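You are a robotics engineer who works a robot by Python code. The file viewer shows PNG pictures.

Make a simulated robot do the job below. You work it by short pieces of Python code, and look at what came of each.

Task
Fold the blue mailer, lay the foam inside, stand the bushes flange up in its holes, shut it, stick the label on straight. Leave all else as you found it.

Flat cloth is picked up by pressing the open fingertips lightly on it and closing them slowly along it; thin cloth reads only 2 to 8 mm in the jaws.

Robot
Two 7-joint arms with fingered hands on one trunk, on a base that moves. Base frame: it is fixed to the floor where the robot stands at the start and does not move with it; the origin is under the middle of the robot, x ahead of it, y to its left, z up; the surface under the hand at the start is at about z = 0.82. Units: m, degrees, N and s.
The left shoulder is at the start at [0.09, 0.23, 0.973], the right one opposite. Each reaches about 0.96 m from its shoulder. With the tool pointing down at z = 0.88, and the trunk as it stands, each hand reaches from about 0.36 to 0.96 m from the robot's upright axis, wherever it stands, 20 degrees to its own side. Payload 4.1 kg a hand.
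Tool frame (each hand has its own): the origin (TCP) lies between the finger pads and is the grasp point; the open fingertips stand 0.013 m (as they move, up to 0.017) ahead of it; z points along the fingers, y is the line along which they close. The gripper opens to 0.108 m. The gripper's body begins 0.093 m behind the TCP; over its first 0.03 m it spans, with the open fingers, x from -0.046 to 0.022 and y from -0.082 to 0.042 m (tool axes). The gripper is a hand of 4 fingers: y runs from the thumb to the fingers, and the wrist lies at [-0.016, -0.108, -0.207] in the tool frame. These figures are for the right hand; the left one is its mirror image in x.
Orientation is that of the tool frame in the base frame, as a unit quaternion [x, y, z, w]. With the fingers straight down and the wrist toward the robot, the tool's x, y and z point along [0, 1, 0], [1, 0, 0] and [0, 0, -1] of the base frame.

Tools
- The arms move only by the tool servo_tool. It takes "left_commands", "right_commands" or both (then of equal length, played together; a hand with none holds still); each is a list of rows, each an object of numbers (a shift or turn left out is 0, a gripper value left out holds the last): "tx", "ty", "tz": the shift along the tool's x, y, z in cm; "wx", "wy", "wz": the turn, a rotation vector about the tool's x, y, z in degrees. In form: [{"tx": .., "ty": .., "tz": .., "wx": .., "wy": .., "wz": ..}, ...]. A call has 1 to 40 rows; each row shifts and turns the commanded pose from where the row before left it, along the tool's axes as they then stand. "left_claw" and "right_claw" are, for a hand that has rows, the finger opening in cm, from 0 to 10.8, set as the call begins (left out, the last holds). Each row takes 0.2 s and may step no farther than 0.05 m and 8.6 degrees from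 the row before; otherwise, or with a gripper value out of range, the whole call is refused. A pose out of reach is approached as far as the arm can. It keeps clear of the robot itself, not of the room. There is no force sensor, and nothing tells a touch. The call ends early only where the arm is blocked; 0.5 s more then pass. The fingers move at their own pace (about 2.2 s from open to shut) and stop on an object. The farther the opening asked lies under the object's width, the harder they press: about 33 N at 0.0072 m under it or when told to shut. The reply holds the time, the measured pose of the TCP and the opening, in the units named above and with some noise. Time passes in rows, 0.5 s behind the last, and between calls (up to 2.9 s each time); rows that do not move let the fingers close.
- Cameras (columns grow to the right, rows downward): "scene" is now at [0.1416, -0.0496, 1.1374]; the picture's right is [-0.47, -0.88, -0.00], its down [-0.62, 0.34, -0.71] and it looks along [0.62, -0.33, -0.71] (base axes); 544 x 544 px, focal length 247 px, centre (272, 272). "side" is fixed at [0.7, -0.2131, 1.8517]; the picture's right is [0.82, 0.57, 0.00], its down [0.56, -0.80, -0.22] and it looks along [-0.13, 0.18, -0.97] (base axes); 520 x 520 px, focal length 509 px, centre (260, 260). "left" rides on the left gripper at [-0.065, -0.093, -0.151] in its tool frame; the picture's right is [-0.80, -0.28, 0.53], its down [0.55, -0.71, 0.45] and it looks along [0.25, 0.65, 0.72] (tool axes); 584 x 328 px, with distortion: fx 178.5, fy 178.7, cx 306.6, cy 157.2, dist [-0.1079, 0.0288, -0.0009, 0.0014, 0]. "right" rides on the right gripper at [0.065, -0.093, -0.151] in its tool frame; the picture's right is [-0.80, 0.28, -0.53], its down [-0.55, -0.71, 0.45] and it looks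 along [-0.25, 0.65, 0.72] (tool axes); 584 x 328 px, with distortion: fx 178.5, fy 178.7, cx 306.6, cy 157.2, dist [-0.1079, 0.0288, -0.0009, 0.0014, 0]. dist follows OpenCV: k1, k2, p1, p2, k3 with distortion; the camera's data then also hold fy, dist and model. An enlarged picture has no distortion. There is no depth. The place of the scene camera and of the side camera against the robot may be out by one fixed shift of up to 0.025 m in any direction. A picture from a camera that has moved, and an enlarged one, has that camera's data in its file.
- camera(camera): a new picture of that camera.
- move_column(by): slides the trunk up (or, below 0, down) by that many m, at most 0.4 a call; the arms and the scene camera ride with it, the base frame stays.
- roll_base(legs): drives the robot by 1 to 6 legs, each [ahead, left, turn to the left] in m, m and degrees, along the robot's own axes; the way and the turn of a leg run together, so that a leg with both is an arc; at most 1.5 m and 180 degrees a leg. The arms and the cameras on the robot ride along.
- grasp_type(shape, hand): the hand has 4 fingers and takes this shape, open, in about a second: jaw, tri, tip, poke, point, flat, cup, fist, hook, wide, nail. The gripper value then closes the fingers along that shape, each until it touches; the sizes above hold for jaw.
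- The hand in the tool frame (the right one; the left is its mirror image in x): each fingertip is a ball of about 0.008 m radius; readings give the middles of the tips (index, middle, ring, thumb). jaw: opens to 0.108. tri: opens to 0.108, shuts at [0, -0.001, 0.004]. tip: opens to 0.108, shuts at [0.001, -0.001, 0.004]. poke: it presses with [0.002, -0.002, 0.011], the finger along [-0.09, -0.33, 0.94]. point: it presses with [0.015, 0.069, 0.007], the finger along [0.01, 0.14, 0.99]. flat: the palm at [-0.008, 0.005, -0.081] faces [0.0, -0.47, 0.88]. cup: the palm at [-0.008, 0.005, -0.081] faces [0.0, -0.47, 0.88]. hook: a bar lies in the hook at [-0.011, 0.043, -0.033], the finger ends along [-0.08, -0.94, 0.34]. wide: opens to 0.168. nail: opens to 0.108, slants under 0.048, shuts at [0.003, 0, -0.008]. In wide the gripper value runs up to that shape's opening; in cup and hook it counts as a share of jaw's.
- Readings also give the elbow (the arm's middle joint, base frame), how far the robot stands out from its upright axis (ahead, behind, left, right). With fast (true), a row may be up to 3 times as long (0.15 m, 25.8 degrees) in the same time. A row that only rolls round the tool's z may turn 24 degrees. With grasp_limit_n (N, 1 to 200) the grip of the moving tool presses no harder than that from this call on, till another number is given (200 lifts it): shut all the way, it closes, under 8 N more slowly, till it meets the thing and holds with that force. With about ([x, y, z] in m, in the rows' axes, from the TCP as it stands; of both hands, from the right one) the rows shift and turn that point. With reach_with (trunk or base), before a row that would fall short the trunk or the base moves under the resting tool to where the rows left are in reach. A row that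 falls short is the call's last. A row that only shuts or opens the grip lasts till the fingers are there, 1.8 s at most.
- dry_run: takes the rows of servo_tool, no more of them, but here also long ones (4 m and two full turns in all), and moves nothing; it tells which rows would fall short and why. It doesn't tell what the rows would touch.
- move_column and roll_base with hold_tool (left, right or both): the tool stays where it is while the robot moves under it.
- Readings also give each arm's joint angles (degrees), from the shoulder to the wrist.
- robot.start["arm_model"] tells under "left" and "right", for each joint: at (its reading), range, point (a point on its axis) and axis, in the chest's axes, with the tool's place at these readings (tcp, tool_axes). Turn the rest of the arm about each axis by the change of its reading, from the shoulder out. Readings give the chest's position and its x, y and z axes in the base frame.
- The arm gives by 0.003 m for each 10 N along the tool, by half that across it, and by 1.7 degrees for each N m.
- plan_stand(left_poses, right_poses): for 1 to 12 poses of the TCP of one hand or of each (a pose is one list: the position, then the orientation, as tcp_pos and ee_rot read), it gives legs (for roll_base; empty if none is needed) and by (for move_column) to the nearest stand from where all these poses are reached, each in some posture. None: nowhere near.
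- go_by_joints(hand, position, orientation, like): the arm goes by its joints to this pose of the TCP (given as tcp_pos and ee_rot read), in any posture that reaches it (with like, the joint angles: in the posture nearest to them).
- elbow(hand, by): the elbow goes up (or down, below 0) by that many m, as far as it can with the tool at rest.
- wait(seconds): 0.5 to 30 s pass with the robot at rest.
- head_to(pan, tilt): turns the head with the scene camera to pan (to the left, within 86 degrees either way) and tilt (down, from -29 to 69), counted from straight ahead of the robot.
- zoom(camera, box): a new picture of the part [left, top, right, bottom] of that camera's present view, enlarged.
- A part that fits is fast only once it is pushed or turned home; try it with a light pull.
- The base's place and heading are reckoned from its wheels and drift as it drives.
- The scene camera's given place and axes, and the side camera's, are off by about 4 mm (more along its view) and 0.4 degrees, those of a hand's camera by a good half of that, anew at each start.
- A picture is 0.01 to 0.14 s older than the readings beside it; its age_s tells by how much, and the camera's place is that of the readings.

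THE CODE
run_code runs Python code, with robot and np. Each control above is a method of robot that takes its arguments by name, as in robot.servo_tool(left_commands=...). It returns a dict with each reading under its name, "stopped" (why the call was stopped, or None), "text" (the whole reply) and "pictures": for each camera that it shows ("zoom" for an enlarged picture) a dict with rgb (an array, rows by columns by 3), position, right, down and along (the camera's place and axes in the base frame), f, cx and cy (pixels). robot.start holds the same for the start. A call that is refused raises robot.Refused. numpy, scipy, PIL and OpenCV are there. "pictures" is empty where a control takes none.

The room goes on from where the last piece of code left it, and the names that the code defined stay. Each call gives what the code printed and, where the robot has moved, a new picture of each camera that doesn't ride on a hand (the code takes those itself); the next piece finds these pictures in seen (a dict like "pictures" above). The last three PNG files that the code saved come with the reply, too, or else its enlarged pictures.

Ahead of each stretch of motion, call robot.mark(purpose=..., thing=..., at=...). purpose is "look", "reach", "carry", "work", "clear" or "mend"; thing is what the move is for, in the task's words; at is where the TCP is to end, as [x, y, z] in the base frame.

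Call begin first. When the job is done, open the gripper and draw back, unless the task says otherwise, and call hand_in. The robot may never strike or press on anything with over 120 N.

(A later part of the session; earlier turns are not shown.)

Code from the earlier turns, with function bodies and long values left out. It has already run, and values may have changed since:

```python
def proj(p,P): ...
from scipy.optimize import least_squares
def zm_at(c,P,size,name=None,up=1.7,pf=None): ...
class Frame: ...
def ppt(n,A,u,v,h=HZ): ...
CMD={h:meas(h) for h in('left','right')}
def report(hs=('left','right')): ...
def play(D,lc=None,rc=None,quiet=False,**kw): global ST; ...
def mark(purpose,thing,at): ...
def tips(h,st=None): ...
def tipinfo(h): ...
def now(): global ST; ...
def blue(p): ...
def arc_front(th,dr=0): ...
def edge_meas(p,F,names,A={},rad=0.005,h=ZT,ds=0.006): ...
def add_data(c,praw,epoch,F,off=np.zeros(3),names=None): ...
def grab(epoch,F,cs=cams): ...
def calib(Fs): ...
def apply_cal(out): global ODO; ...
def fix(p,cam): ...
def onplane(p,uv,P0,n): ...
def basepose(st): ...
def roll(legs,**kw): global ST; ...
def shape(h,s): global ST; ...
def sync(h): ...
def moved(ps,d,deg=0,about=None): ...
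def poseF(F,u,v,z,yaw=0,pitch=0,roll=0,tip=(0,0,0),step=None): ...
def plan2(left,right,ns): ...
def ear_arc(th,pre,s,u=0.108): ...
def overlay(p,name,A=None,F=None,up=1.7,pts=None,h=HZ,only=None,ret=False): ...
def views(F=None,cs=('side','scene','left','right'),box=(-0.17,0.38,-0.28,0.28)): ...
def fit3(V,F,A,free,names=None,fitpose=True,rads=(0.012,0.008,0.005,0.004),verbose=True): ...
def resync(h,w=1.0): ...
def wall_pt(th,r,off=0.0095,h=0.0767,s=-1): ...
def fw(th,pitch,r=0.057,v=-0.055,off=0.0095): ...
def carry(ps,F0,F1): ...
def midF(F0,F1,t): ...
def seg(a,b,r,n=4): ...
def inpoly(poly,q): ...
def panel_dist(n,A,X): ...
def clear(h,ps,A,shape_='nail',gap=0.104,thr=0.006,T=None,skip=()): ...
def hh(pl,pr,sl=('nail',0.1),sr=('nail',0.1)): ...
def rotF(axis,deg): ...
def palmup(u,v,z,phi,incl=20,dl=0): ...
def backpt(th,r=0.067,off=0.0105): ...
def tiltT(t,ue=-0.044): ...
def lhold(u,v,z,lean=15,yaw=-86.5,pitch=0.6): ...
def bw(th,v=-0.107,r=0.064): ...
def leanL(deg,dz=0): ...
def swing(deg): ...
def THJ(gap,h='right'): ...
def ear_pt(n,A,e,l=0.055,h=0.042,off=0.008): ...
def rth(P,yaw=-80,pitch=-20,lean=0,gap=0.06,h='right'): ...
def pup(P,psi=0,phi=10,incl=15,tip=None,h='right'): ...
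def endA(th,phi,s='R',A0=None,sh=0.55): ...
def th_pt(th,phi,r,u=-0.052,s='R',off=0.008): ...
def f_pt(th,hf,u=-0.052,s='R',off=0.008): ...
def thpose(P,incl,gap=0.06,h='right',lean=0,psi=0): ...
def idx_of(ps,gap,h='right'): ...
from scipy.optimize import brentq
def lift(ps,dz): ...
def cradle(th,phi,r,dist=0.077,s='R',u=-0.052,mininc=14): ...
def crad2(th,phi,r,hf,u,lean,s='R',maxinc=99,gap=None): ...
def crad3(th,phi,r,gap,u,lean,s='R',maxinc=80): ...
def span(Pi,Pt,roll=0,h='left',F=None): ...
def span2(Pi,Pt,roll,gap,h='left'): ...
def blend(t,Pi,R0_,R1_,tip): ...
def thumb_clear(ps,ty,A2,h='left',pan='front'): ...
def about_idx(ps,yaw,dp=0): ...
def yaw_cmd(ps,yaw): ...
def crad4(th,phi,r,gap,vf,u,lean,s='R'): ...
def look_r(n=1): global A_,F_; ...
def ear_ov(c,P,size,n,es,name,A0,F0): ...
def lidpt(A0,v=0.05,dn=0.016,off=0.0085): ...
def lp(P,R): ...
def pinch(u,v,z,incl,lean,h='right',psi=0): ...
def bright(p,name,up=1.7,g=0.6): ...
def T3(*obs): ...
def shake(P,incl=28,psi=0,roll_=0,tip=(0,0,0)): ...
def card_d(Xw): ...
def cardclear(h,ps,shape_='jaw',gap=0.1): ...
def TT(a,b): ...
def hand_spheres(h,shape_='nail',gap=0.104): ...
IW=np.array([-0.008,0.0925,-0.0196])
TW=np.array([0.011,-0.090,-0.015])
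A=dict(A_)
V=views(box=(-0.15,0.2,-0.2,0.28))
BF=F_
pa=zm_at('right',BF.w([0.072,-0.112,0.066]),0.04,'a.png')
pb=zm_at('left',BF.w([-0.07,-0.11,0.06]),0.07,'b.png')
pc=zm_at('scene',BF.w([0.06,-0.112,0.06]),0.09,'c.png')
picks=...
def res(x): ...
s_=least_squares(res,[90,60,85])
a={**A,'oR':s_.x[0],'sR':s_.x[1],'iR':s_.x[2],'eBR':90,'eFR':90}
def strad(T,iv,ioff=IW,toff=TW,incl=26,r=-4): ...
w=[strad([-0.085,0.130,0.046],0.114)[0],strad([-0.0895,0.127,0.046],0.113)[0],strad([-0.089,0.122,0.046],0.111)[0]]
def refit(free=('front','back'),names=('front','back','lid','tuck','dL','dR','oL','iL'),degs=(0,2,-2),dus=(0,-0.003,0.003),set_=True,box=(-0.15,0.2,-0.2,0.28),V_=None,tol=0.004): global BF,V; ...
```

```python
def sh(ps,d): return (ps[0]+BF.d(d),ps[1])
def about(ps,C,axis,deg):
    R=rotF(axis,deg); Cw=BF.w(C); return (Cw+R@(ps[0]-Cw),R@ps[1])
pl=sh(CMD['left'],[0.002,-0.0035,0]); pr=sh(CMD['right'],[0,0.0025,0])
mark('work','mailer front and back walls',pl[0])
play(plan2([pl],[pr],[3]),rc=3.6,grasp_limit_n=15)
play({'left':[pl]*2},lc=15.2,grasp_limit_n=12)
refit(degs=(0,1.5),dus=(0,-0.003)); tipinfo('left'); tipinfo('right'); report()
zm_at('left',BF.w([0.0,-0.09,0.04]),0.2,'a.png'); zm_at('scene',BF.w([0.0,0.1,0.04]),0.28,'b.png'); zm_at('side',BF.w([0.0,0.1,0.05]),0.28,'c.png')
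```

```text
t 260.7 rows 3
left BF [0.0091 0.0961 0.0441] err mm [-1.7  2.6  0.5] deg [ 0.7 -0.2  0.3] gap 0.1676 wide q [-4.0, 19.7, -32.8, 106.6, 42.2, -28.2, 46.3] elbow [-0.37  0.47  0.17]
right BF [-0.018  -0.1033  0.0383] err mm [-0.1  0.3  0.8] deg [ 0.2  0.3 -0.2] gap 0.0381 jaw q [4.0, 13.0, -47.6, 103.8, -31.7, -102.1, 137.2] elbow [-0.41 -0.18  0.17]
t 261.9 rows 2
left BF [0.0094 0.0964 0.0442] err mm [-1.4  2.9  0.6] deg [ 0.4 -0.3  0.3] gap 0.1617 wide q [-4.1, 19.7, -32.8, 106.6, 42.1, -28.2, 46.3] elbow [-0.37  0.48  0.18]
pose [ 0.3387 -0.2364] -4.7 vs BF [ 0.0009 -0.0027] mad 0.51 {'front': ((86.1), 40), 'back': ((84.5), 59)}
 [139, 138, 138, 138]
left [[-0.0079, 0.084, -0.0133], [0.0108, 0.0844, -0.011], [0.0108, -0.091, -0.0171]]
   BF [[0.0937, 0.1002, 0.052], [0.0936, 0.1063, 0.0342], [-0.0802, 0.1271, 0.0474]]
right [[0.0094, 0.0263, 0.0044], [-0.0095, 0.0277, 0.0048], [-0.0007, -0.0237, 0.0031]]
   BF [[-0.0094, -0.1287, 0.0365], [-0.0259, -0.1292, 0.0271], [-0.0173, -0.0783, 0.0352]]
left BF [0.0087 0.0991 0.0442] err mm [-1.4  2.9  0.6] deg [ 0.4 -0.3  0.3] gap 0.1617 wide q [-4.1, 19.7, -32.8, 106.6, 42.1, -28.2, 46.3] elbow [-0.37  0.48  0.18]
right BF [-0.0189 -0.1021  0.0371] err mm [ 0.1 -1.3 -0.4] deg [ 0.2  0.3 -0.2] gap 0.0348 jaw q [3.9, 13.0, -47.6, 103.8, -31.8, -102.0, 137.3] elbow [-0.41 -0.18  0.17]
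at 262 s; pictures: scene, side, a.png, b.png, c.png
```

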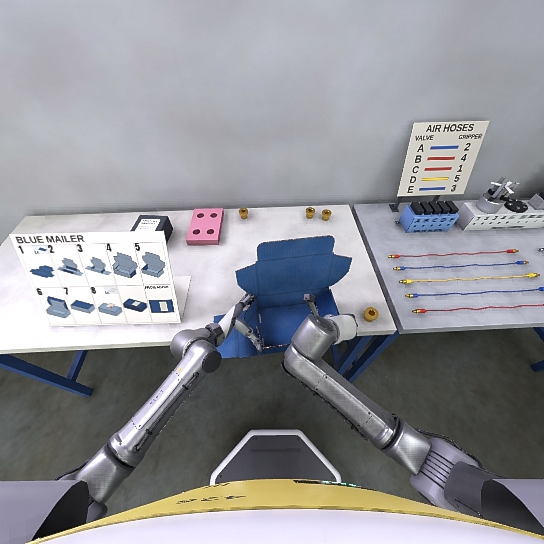

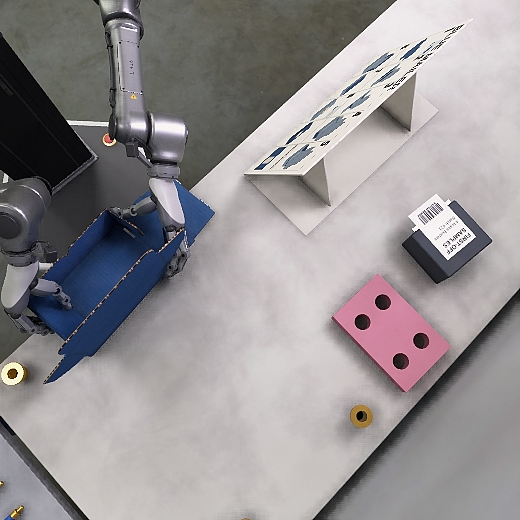

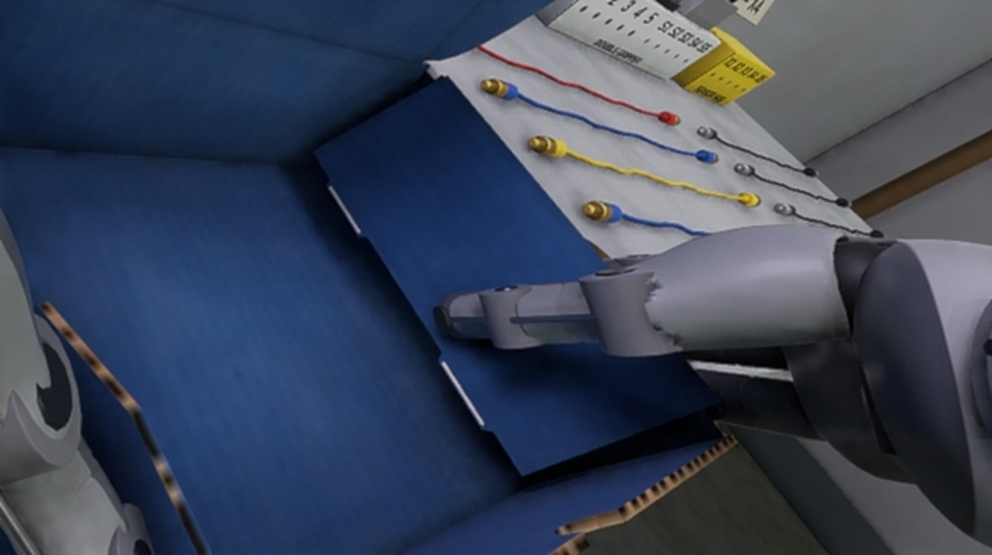

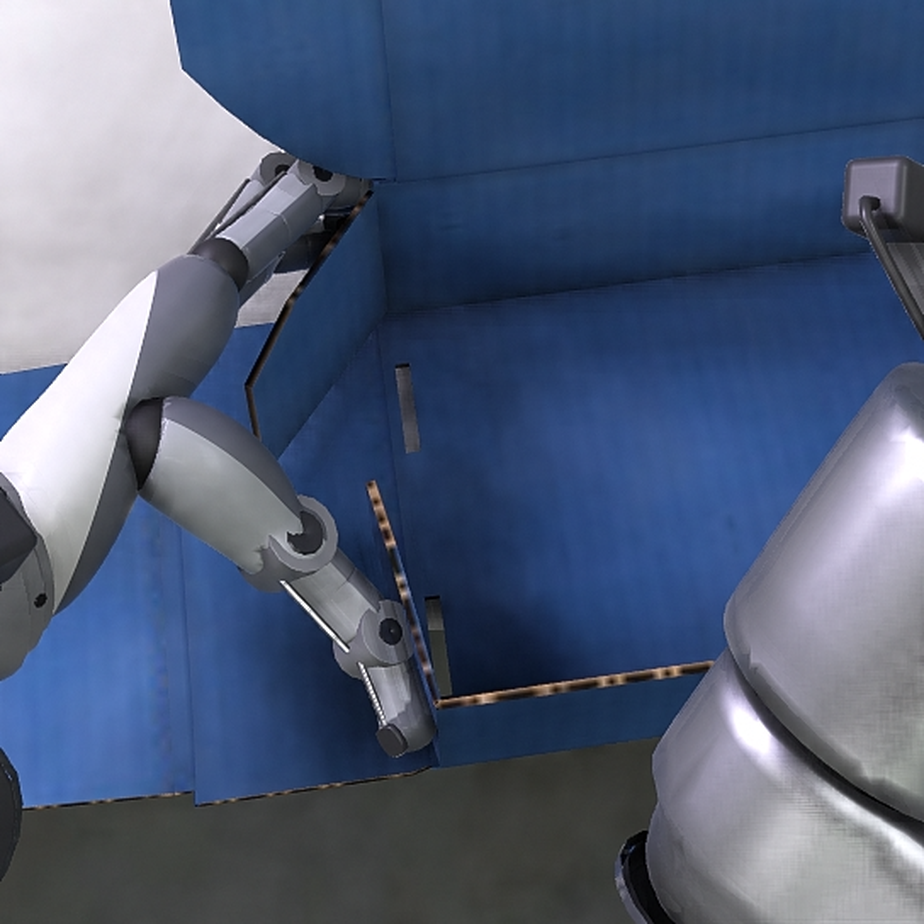

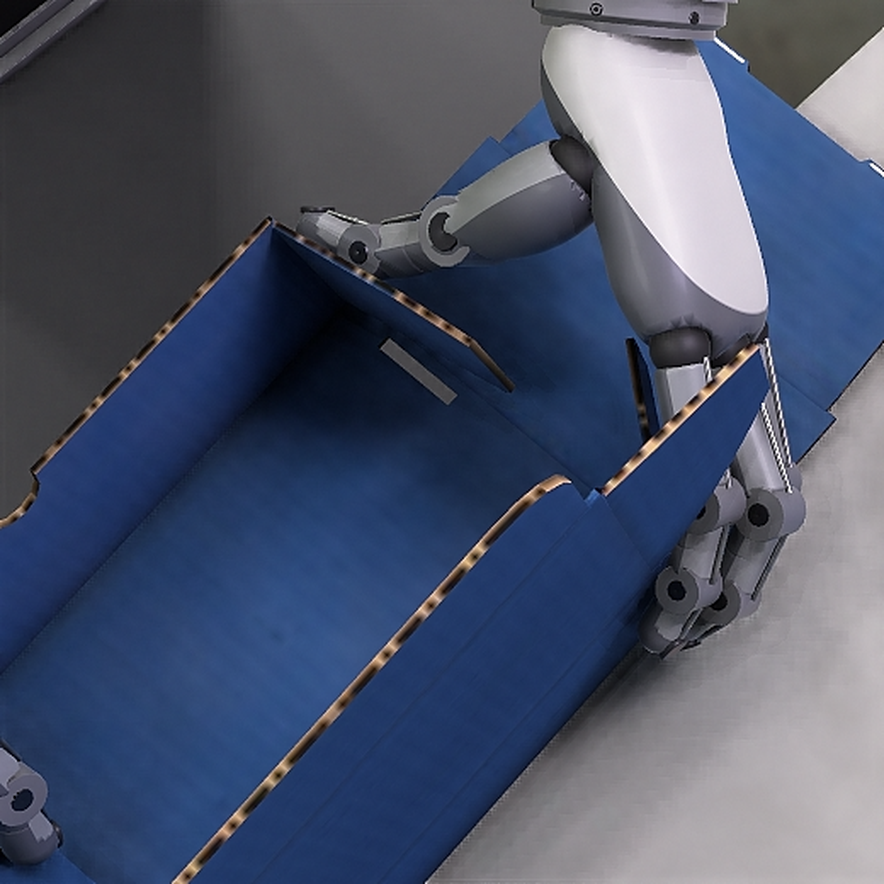

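```python
T=BF.l(tips('left'))[3]
pl=sh(about(CMD['left'],T,[0,0,1],2.8),[0.002,-0.001,0])
play(plan2([pl],None,[3]),lc=13.6,grasp_limit_n=15)
refit(degs=(0,1.5),dus=(0,-0.003)); tipinfo('left'); tipinfo('right'); report()
zm_at('left',BF.w([0.0,-0.09,0.04]),0.2,'a.png'); zm_at('scene',BF.w([0.0,0.1,0.04]),0.28,'b.png'); zm_at('right',BF.w([0.06,-0.112,0.056]),0.09,'c.png')
```

```text
t 263.2 rows 3
left BF [0.0116 0.1005 0.0439] err mm [-1.9  0.8  0.3] deg [ 1.  -0.2  0.4] gap 0.1595 wide q [-5.5, 17.6, -31.2, 106.7, 39.1, -28.7, 47.4] elbow [-0.38  0.47  0.17]
pose [ 0.34   -0.2383] -4.94 vs BF [ 0.0014 -0.0018] mad 0.45 {'front': ((86.3), 44), 'back': ((85.1), 60)}
 [160, 160, 160, 160]
left [[-0.0074, 0.0812, -0.0115], [0.0101, 0.0818, -0.0098], [0.0102, -0.0897, -0.016]]
   BF [[0.0918, 0.1059, 0.0504], [0.0916, 0.112, 0.0339], [-0.079, 0.1251, 0.0474]]
right [[0.0097, 0.0277, 0.0055], [-0.0097, 0.0279, 0.0051], [-0.0007, -0.0237, 0.0031]]
   BF [[-0.0094, -0.1288, 0.0356], [-0.0266, -0.1281, 0.0267], [-0.0182, -0.0771, 0.0352]]
left BF [0.0098 0.1023 0.0439] err mm [-1.9  0.8  0.3] deg [ 1.  -0.2  0.4] gap 0.1595 wide q [-5.5, 17.6, -31.2, 106.7, 39.1, -28.7, 47.4] elbow [-0.38  0.47  0.17]
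right BF [-0.0197 -0.1009  0.0371] err mm [ 0.3 -1.8 -0.4] deg [ 0.2  0.5 -0.2] gap 0.0352 jaw q [3.9, 13.0, -47.6, 103.8, -31.8, -101.9, 137.3] elbow [-0.41 -0.18  0.17]
at 263 s; pictures: scene, side, a.png, b.png, c.png
```

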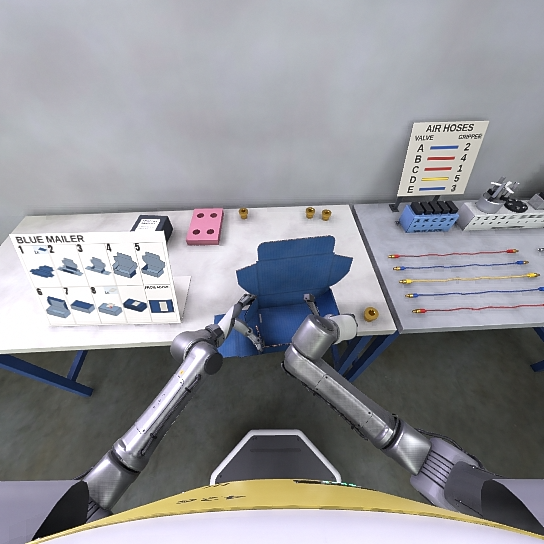

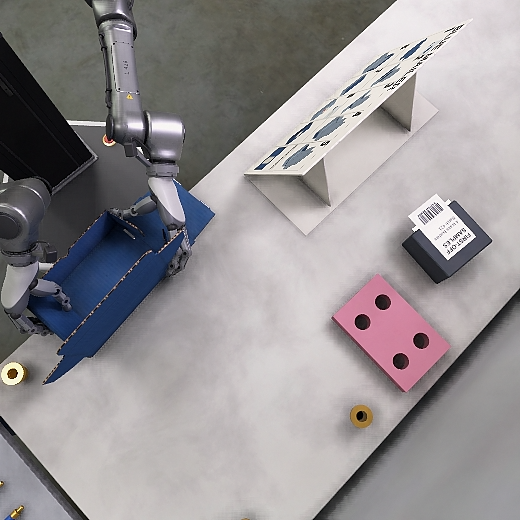

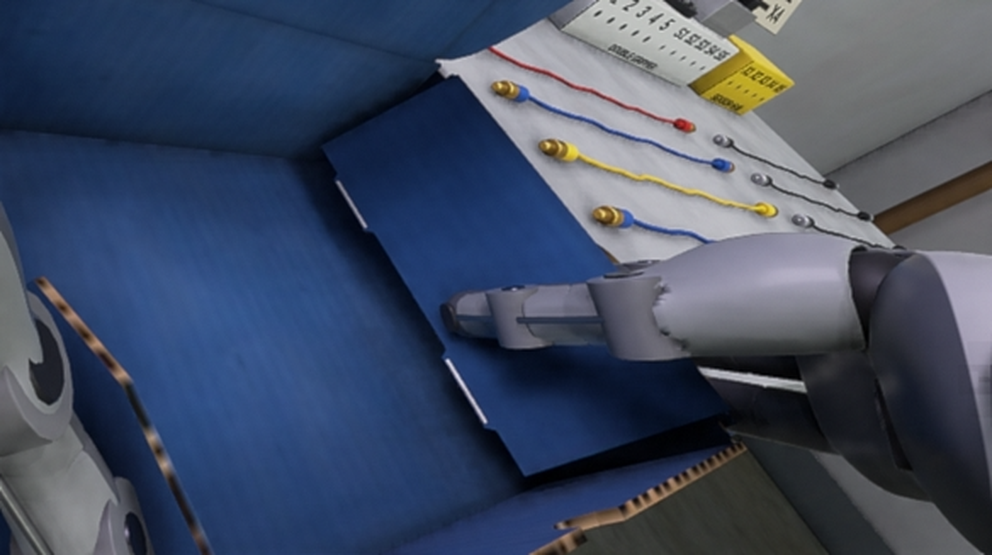

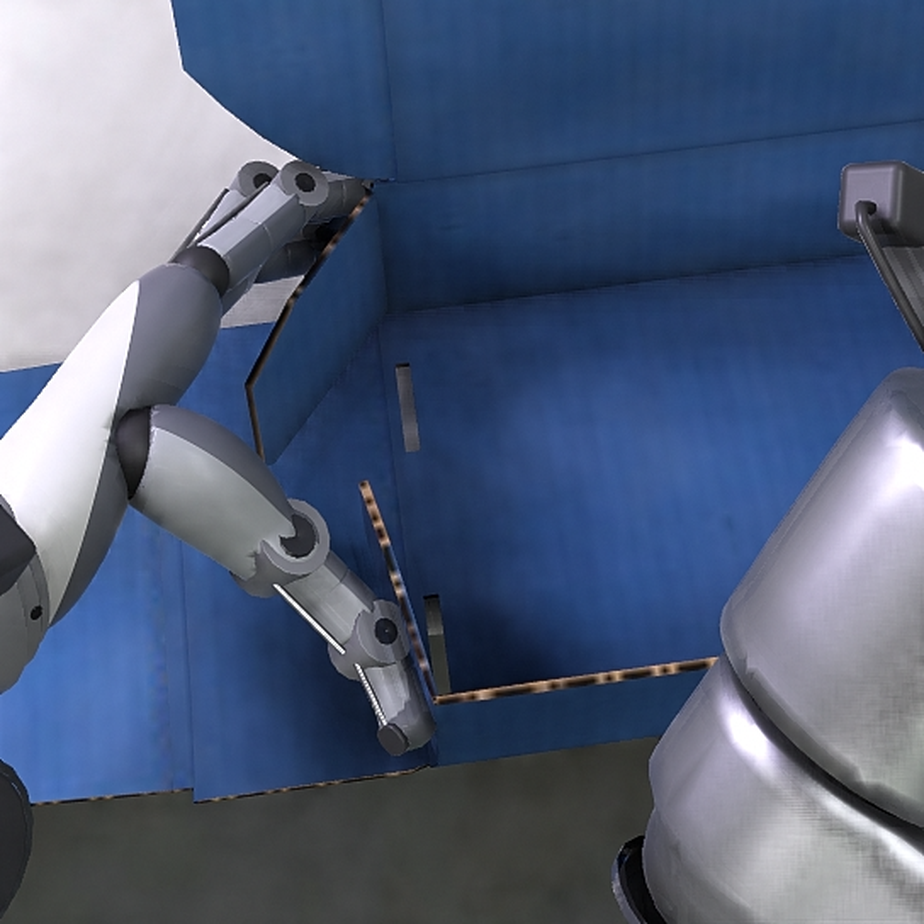

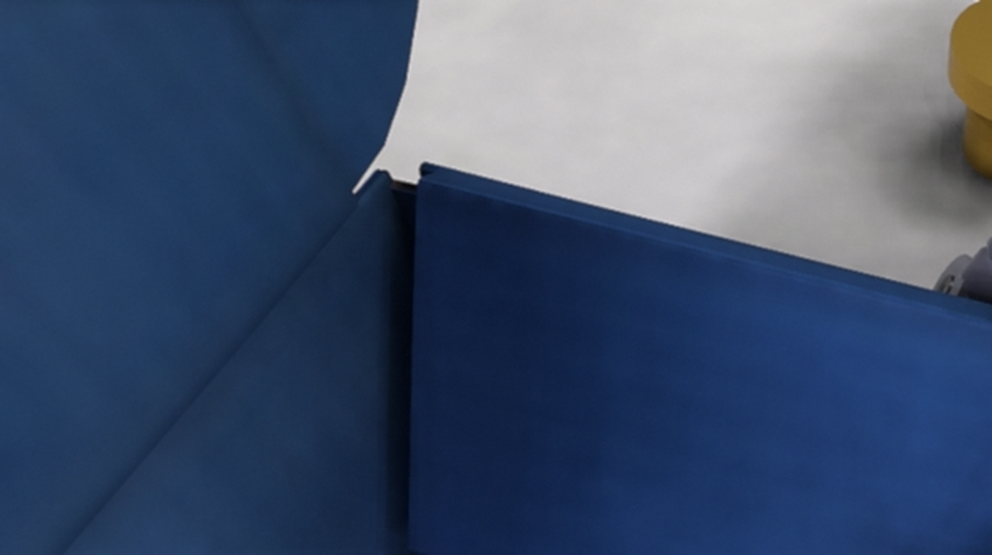

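```python
pl=sh(CMD['left'],[0.0015,-0.001,0])
play(plan2([pl],None,[3]),lc=12.5,grasp_limit_n=28)
refit(degs=(0,1.5),dus=(0,)); tipinfo('left'); tipinfo('right'); report()
zm_at('left',BF.w([0.0,-0.09,0.04]),0.2,'a.png'); zm_at('scene',BF.w([0.0,0.1,0.04]),0.28,'b.png'); zm_at('right',BF.w([0.06,-0.112,0.056]),0.09,'c.png')
```

```text
t 264.3 rows 3
left BF [0.0103 0.1027 0.0429] err mm [-2.8  2.1 -0.7] deg [ 1.  -0.2  0.4] gap 0.1579 wide q [-5.3, 17.5, -31.2, 106.6, 39.1, -28.7, 47.5] elbow [-0.38  0.46  0.17]
pose [ 0.3407 -0.239 ] -5.16 vs BF [ 0.0008 -0.0006] mad 0.45 {'front': ((87.2), 44), 'back': ((84.9), 63)}
 [165, 162]
left [[-0.0088, 0.0803, -0.0101], [0.0103, 0.08, -0.0095], [0.0102, -0.0897, -0.016]]
   BF [[0.0903, 0.1053, 0.0501], [0.0892, 0.1132, 0.0327], [-0.0796, 0.1258, 0.0464]]
right [[0.0085, 0.028, 0.0037], [-0.0088, 0.0289, 0.0052], [-0.0024, -0.0255, 0.0032]]
   BF [[-0.0113, -0.1285, 0.0368], [-0.0258, -0.1286, 0.0272], [-0.0199, -0.0746, 0.0346]]
left BF [0.0092 0.1033 0.0429] err mm [-2.8  2.1 -0.7] deg [ 1.  -0.2  0.4] gap 0.1579 wide q [-5.3, 17.5, -31.2, 106.6, 39.1, -28.7, 47.5] elbow [-0.38  0.46  0.17]
right BF [-0.0199 -0.1003  0.0373] err mm [ 0.5 -1.7 -0.2] deg [ 0.2  0.5 -0.2] gap 0.0369 jaw q [3.9, 13.0, -47.6, 103.8, -31.8, -102.0, 137.3] elbow [-0.41 -0.18  0.17]
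at 264 s; pictures: scene, side, a.png, b.png, c.png
```

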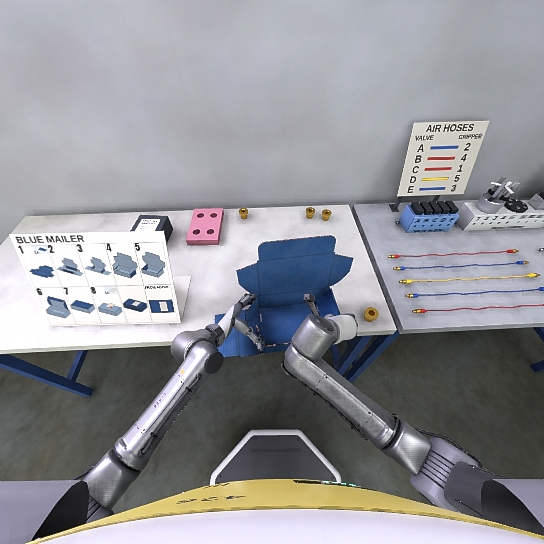

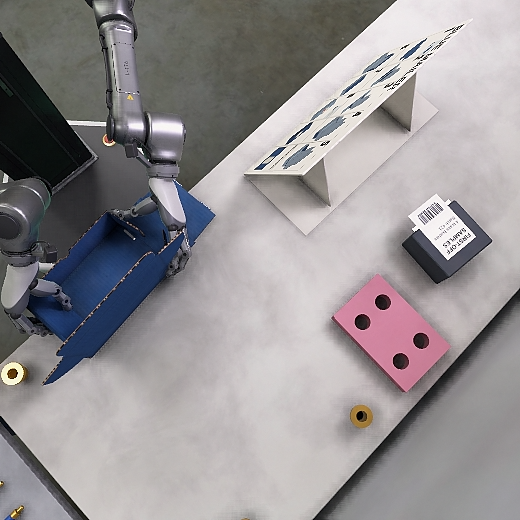

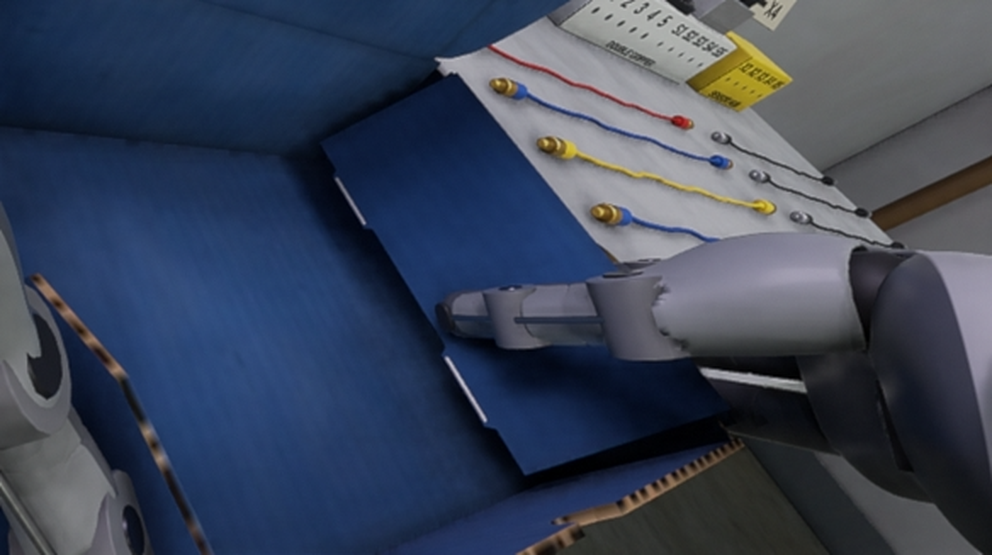

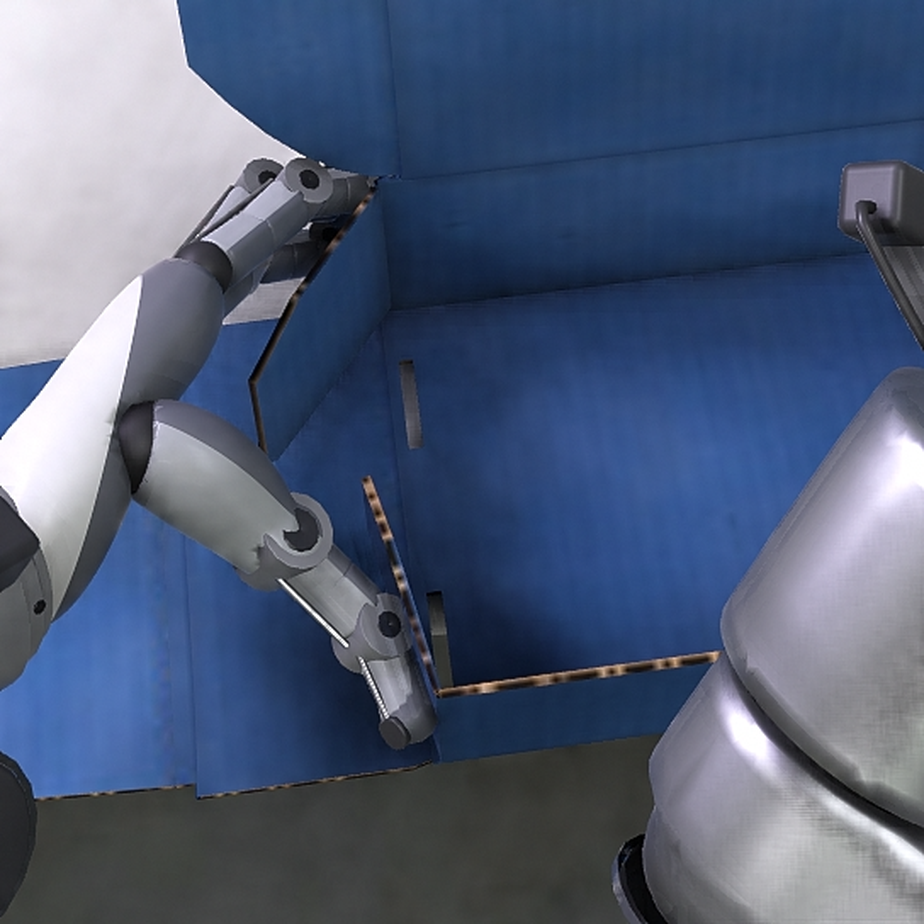

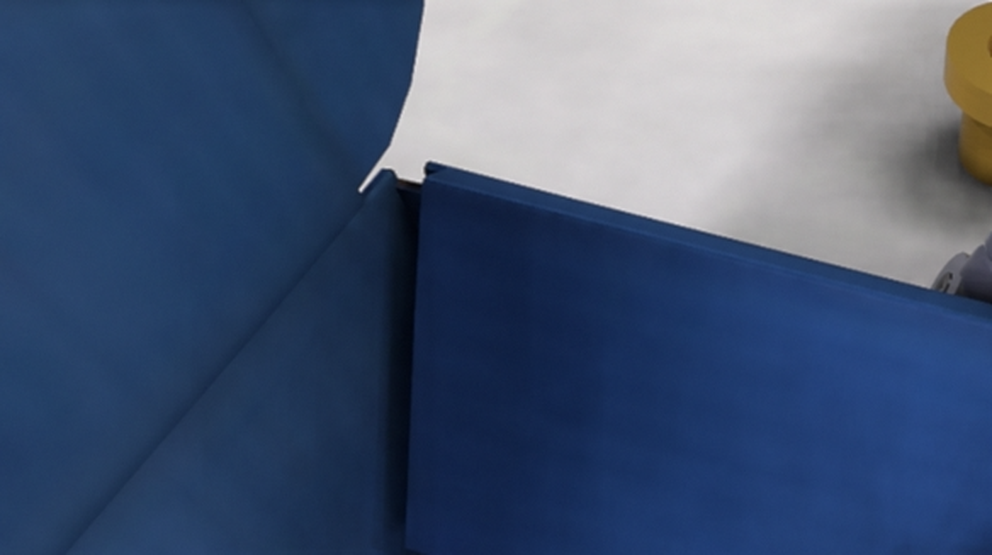

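```python
T=BF.l(tips('left'))[3]
pl=sh(about(CMD['left'],T,[0,0,1],-3.2),[0.0,-0.0005,0])
play(plan2([pl],None,[4]))
refit(degs=(0,-1.5),dus=(0,)); tipinfo('left'); tipinfo('right'); report()
zm_at('left',BF.w([0.0,-0.09,0.04]),0.2,'a.png'); zm_at('scene',BF.w([0.0,0.1,0.04]),0.28,'b.png'); zm_at('right',BF.w([0.06,-0.112,0.056]),0.09,'c.png')
```

```text
t 265.7 rows 4
left BF [0.0106 0.098  0.0434] err mm [ 0.1  2.4 -0.2] deg [ 0.6 -0.3  0.3] gap 0.1578 wide q [-3.2, 19.8, -33.0, 106.0, 42.7, -28.3, 46.2] elbow [-0.37  0.47  0.18]
pose [ 0.3403 -0.24  ] -5.44 vs BF [-0.0003 -0.0011] mad 0.37 {'front': ((86.9), 42), 'back': ((85.6), 61)}
 [181, 175]
left [[-0.007, 0.0806, -0.0107], [0.0103, 0.08, -0.0095], [0.0102, -0.0897, -0.016]]
   BF [[0.0918, 0.0988, 0.0493], [0.0907, 0.1054, 0.0332], [-0.0773, 0.1256, 0.0468]]
right [[0.0094, 0.0269, 0.0044], [-0.0091, 0.028, 0.0046], [-0.0014, -0.0185, 0.002]]
   BF [[-0.0089, -0.1273, 0.0359], [-0.0251, -0.1277, 0.0269], [-0.0185, -0.0816, 0.0349]]
left BF [0.0104 0.0992 0.0434] err mm [ 0.1  2.4 -0.2] deg [ 0.6 -0.3  0.3] gap 0.1578 wide q [-3.2, 19.8, -33.0, 106.0, 42.7, -28.3, 46.2] elbow [-0.37  0.47  0.18]
right BF [-0.0187 -0.1002  0.0365] err mm [ 1.  -2.6 -1. ] deg [-0.1  0.1 -0.2] gap 0.0355 jaw q [3.9, 13.1, -47.5, 103.8, -31.8, -102.0, 137.3] elbow [-0.41 -0.18  0.16]
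at 266 s; pictures: scene, side, a.png, b.png, c.png
```

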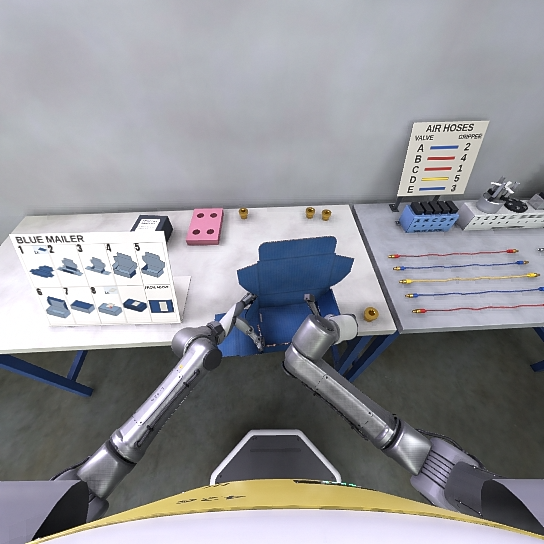

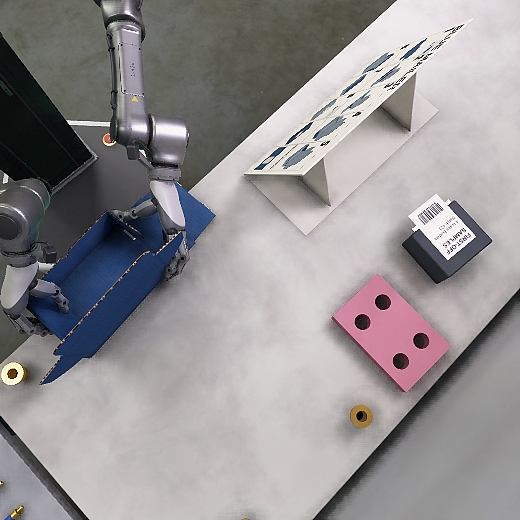

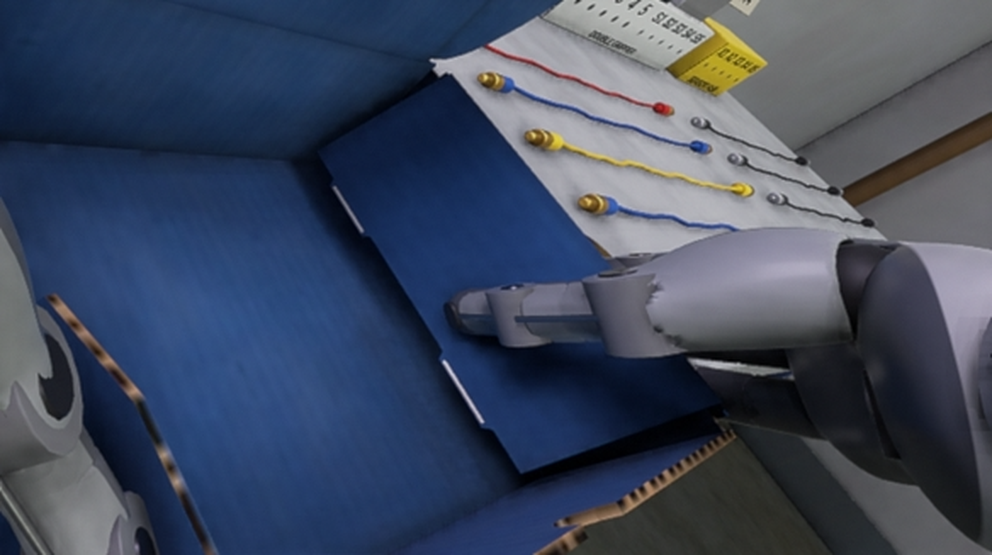

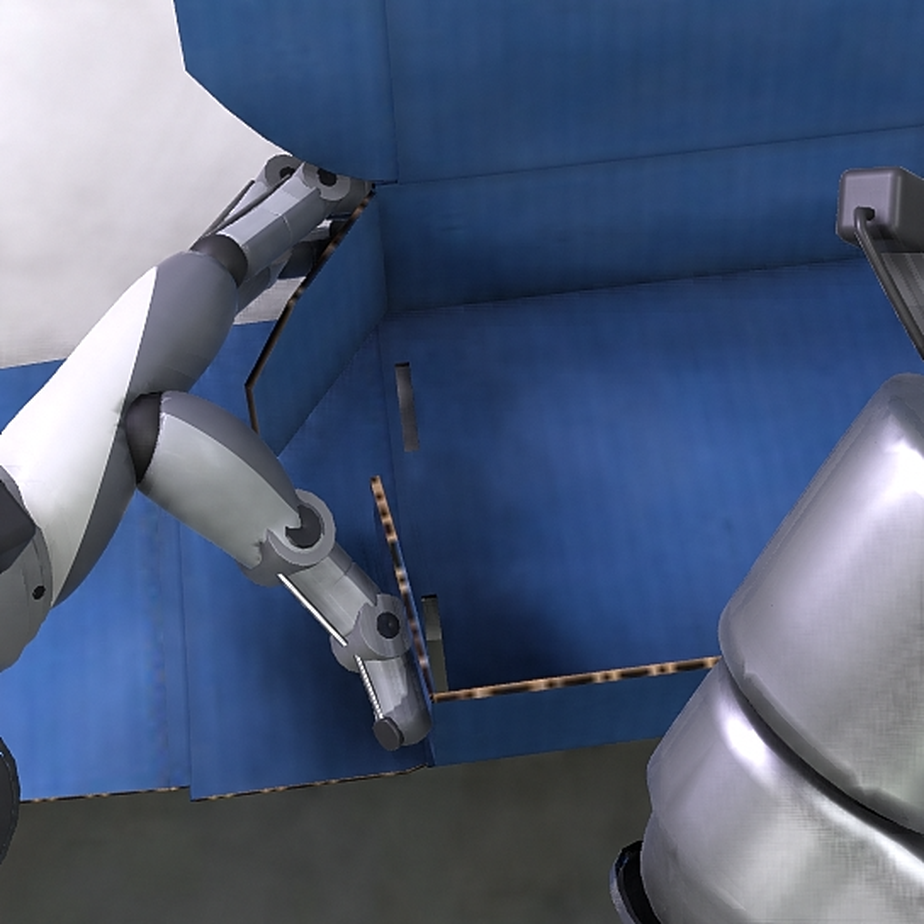

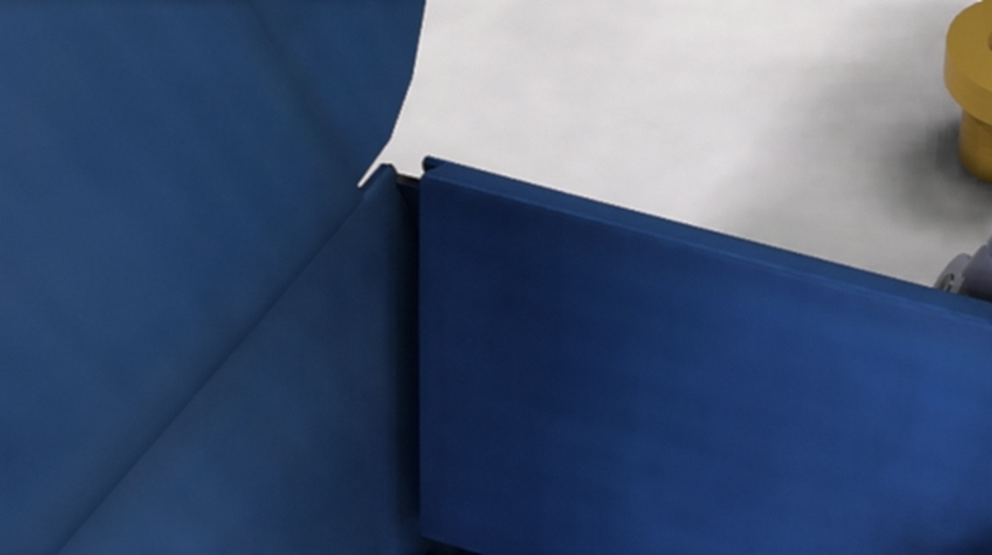

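```python
pr=sh(CMD['right'],[0,-0.005,-0.001])
mark('work','mailer right inner panel',pr[0])
play(plan2(None,[pr],[3]),rc=1.8,grasp_limit_n=33)
refit(degs=(0,-1.5),dus=(0,)); tipinfo('left'); tipinfo('right'); report()
zm_at('left',BF.w([0.0,-0.09,0.04]),0.2,'a.png'); zm_at('side',BF.w([0.0,-0.11,0.05]),0.22,'b.png'); zm_at('right',BF.w([0.04,-0.112,0.04]),0.12,'c.png')
```

```text
t 266.8 rows 3
right BF [-0.019  -0.1067  0.0356] err mm [ 0.6 -4.2 -0.9] deg [-0.1  0.1 -0.2] gap 0.0197 jaw q [3.7, 13.7, -47.0, 104.0, -31.6, -101.5, 137.2] elbow [-0.41 -0.18  0.17]
pose [ 0.3379 -0.2365] -4.27 vs BF [-0.0027  0.0033] mad 0.42 {'front': ((90.8), 37), 'back': ((85.4), 54)}
 [147, 145]
left [[-0.0079, 0.08, -0.0105], [0.0103, 0.08, -0.0095], [0.0112, -0.091, -0.0171]]
   BF [[0.0945, 0.0933, 0.0501], [0.0941, 0.1004, 0.0333], [-0.0745, 0.1264, 0.0475]]
right [[0.0088, 0.0169, 0.0027], [-0.0091, 0.0176, 0.0036], [0.0018, -0.0034, -0.0025]]
   BF [[-0.0102, -0.127, 0.0366], [-0.0256, -0.1266, 0.0274], [-0.018, -0.1064, 0.0388]]
left BF [0.0137 0.0962 0.0439] err mm [-1.2  3.   0.3] deg [ 1.  -0.2  0.1] gap 0.1592 wide q [-3.0, 19.9, -33.1, 106.1, 42.9, -28.7, 46.3] elbow [-0.35  0.48  0.18]
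right BF [-0.0185 -0.1097  0.0356] err mm [ 0.5 -4.2 -0.9] deg [-0.1  0.1 -0.2] gap 0.0197 jaw q [3.7, 13.7, -47.0, 104.0, -31.6, -101.5, 137.2] elbow [-0.41 -0.18  0.17]
at 267 s; pictures: scene, side, a.png, b.png, c.png
```

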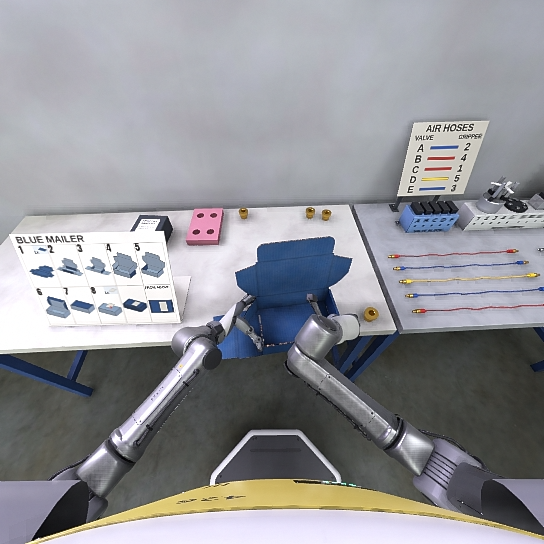

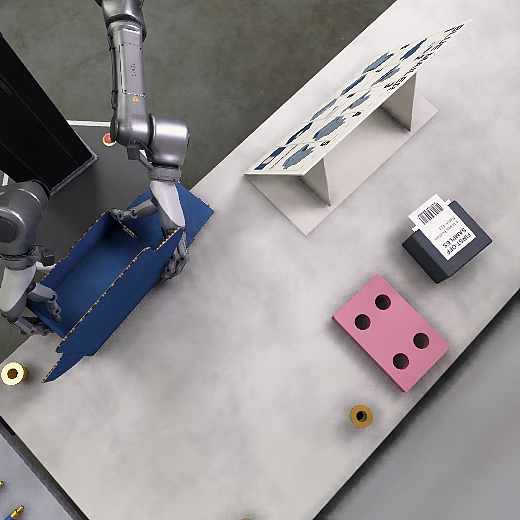

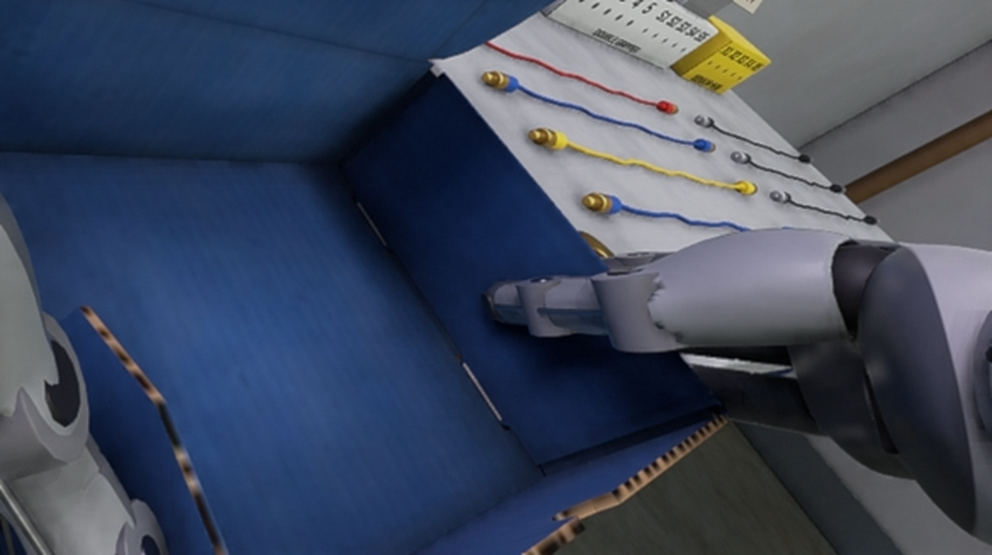

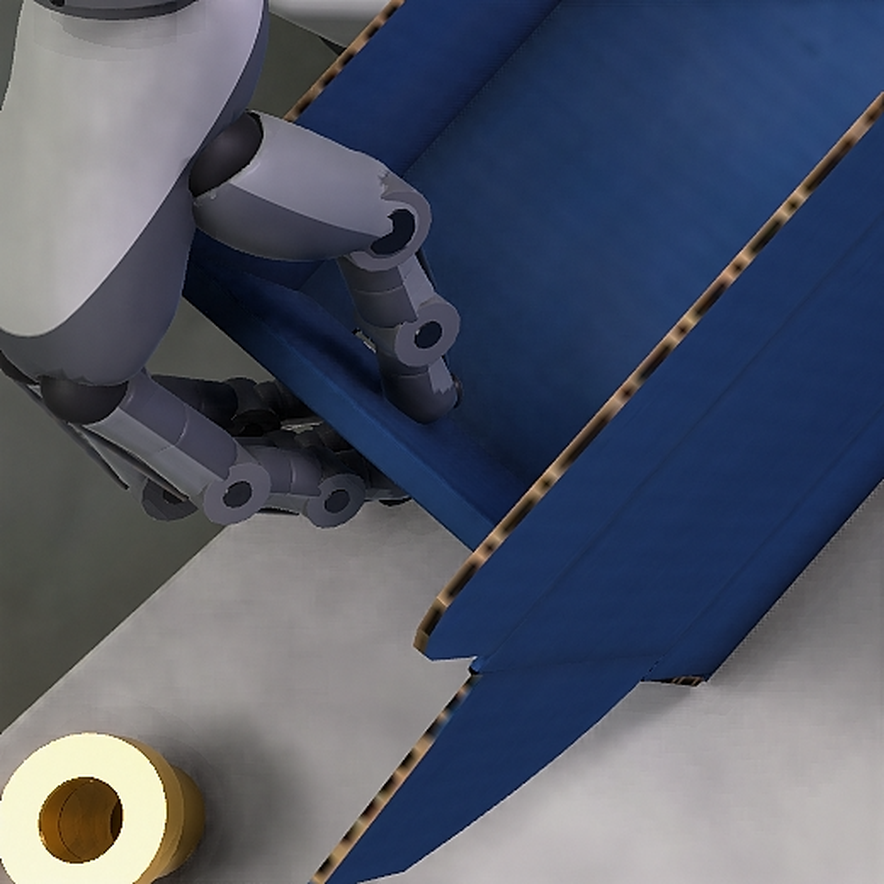

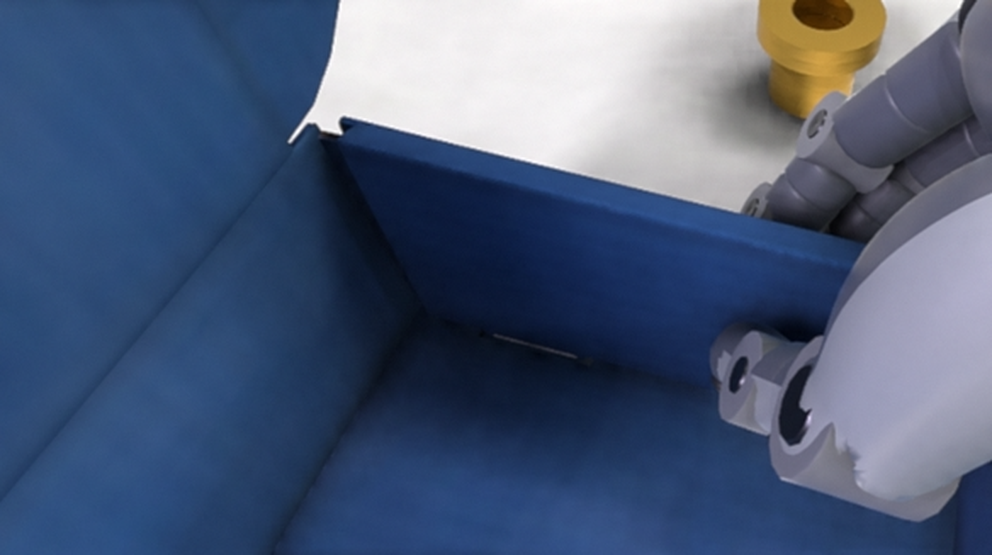

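```python
pa=zm_at('right',BF.w([0.04,-0.112,0.004]),0.05); pb=zm_at('left',BF.w([-0.04,-0.112,0.004]),0.06); pc=zm_at('scene',BF.w([0.04,-0.112,0.02]),0.12)
bright(pa,'a.png',1.7,0.5); bright(pb,'b.png',1.7,0.5); bright(pc,'c.png',1.7,0.5)
```

```text
at 267 s; pictures: a.png, b.png, c.png
```

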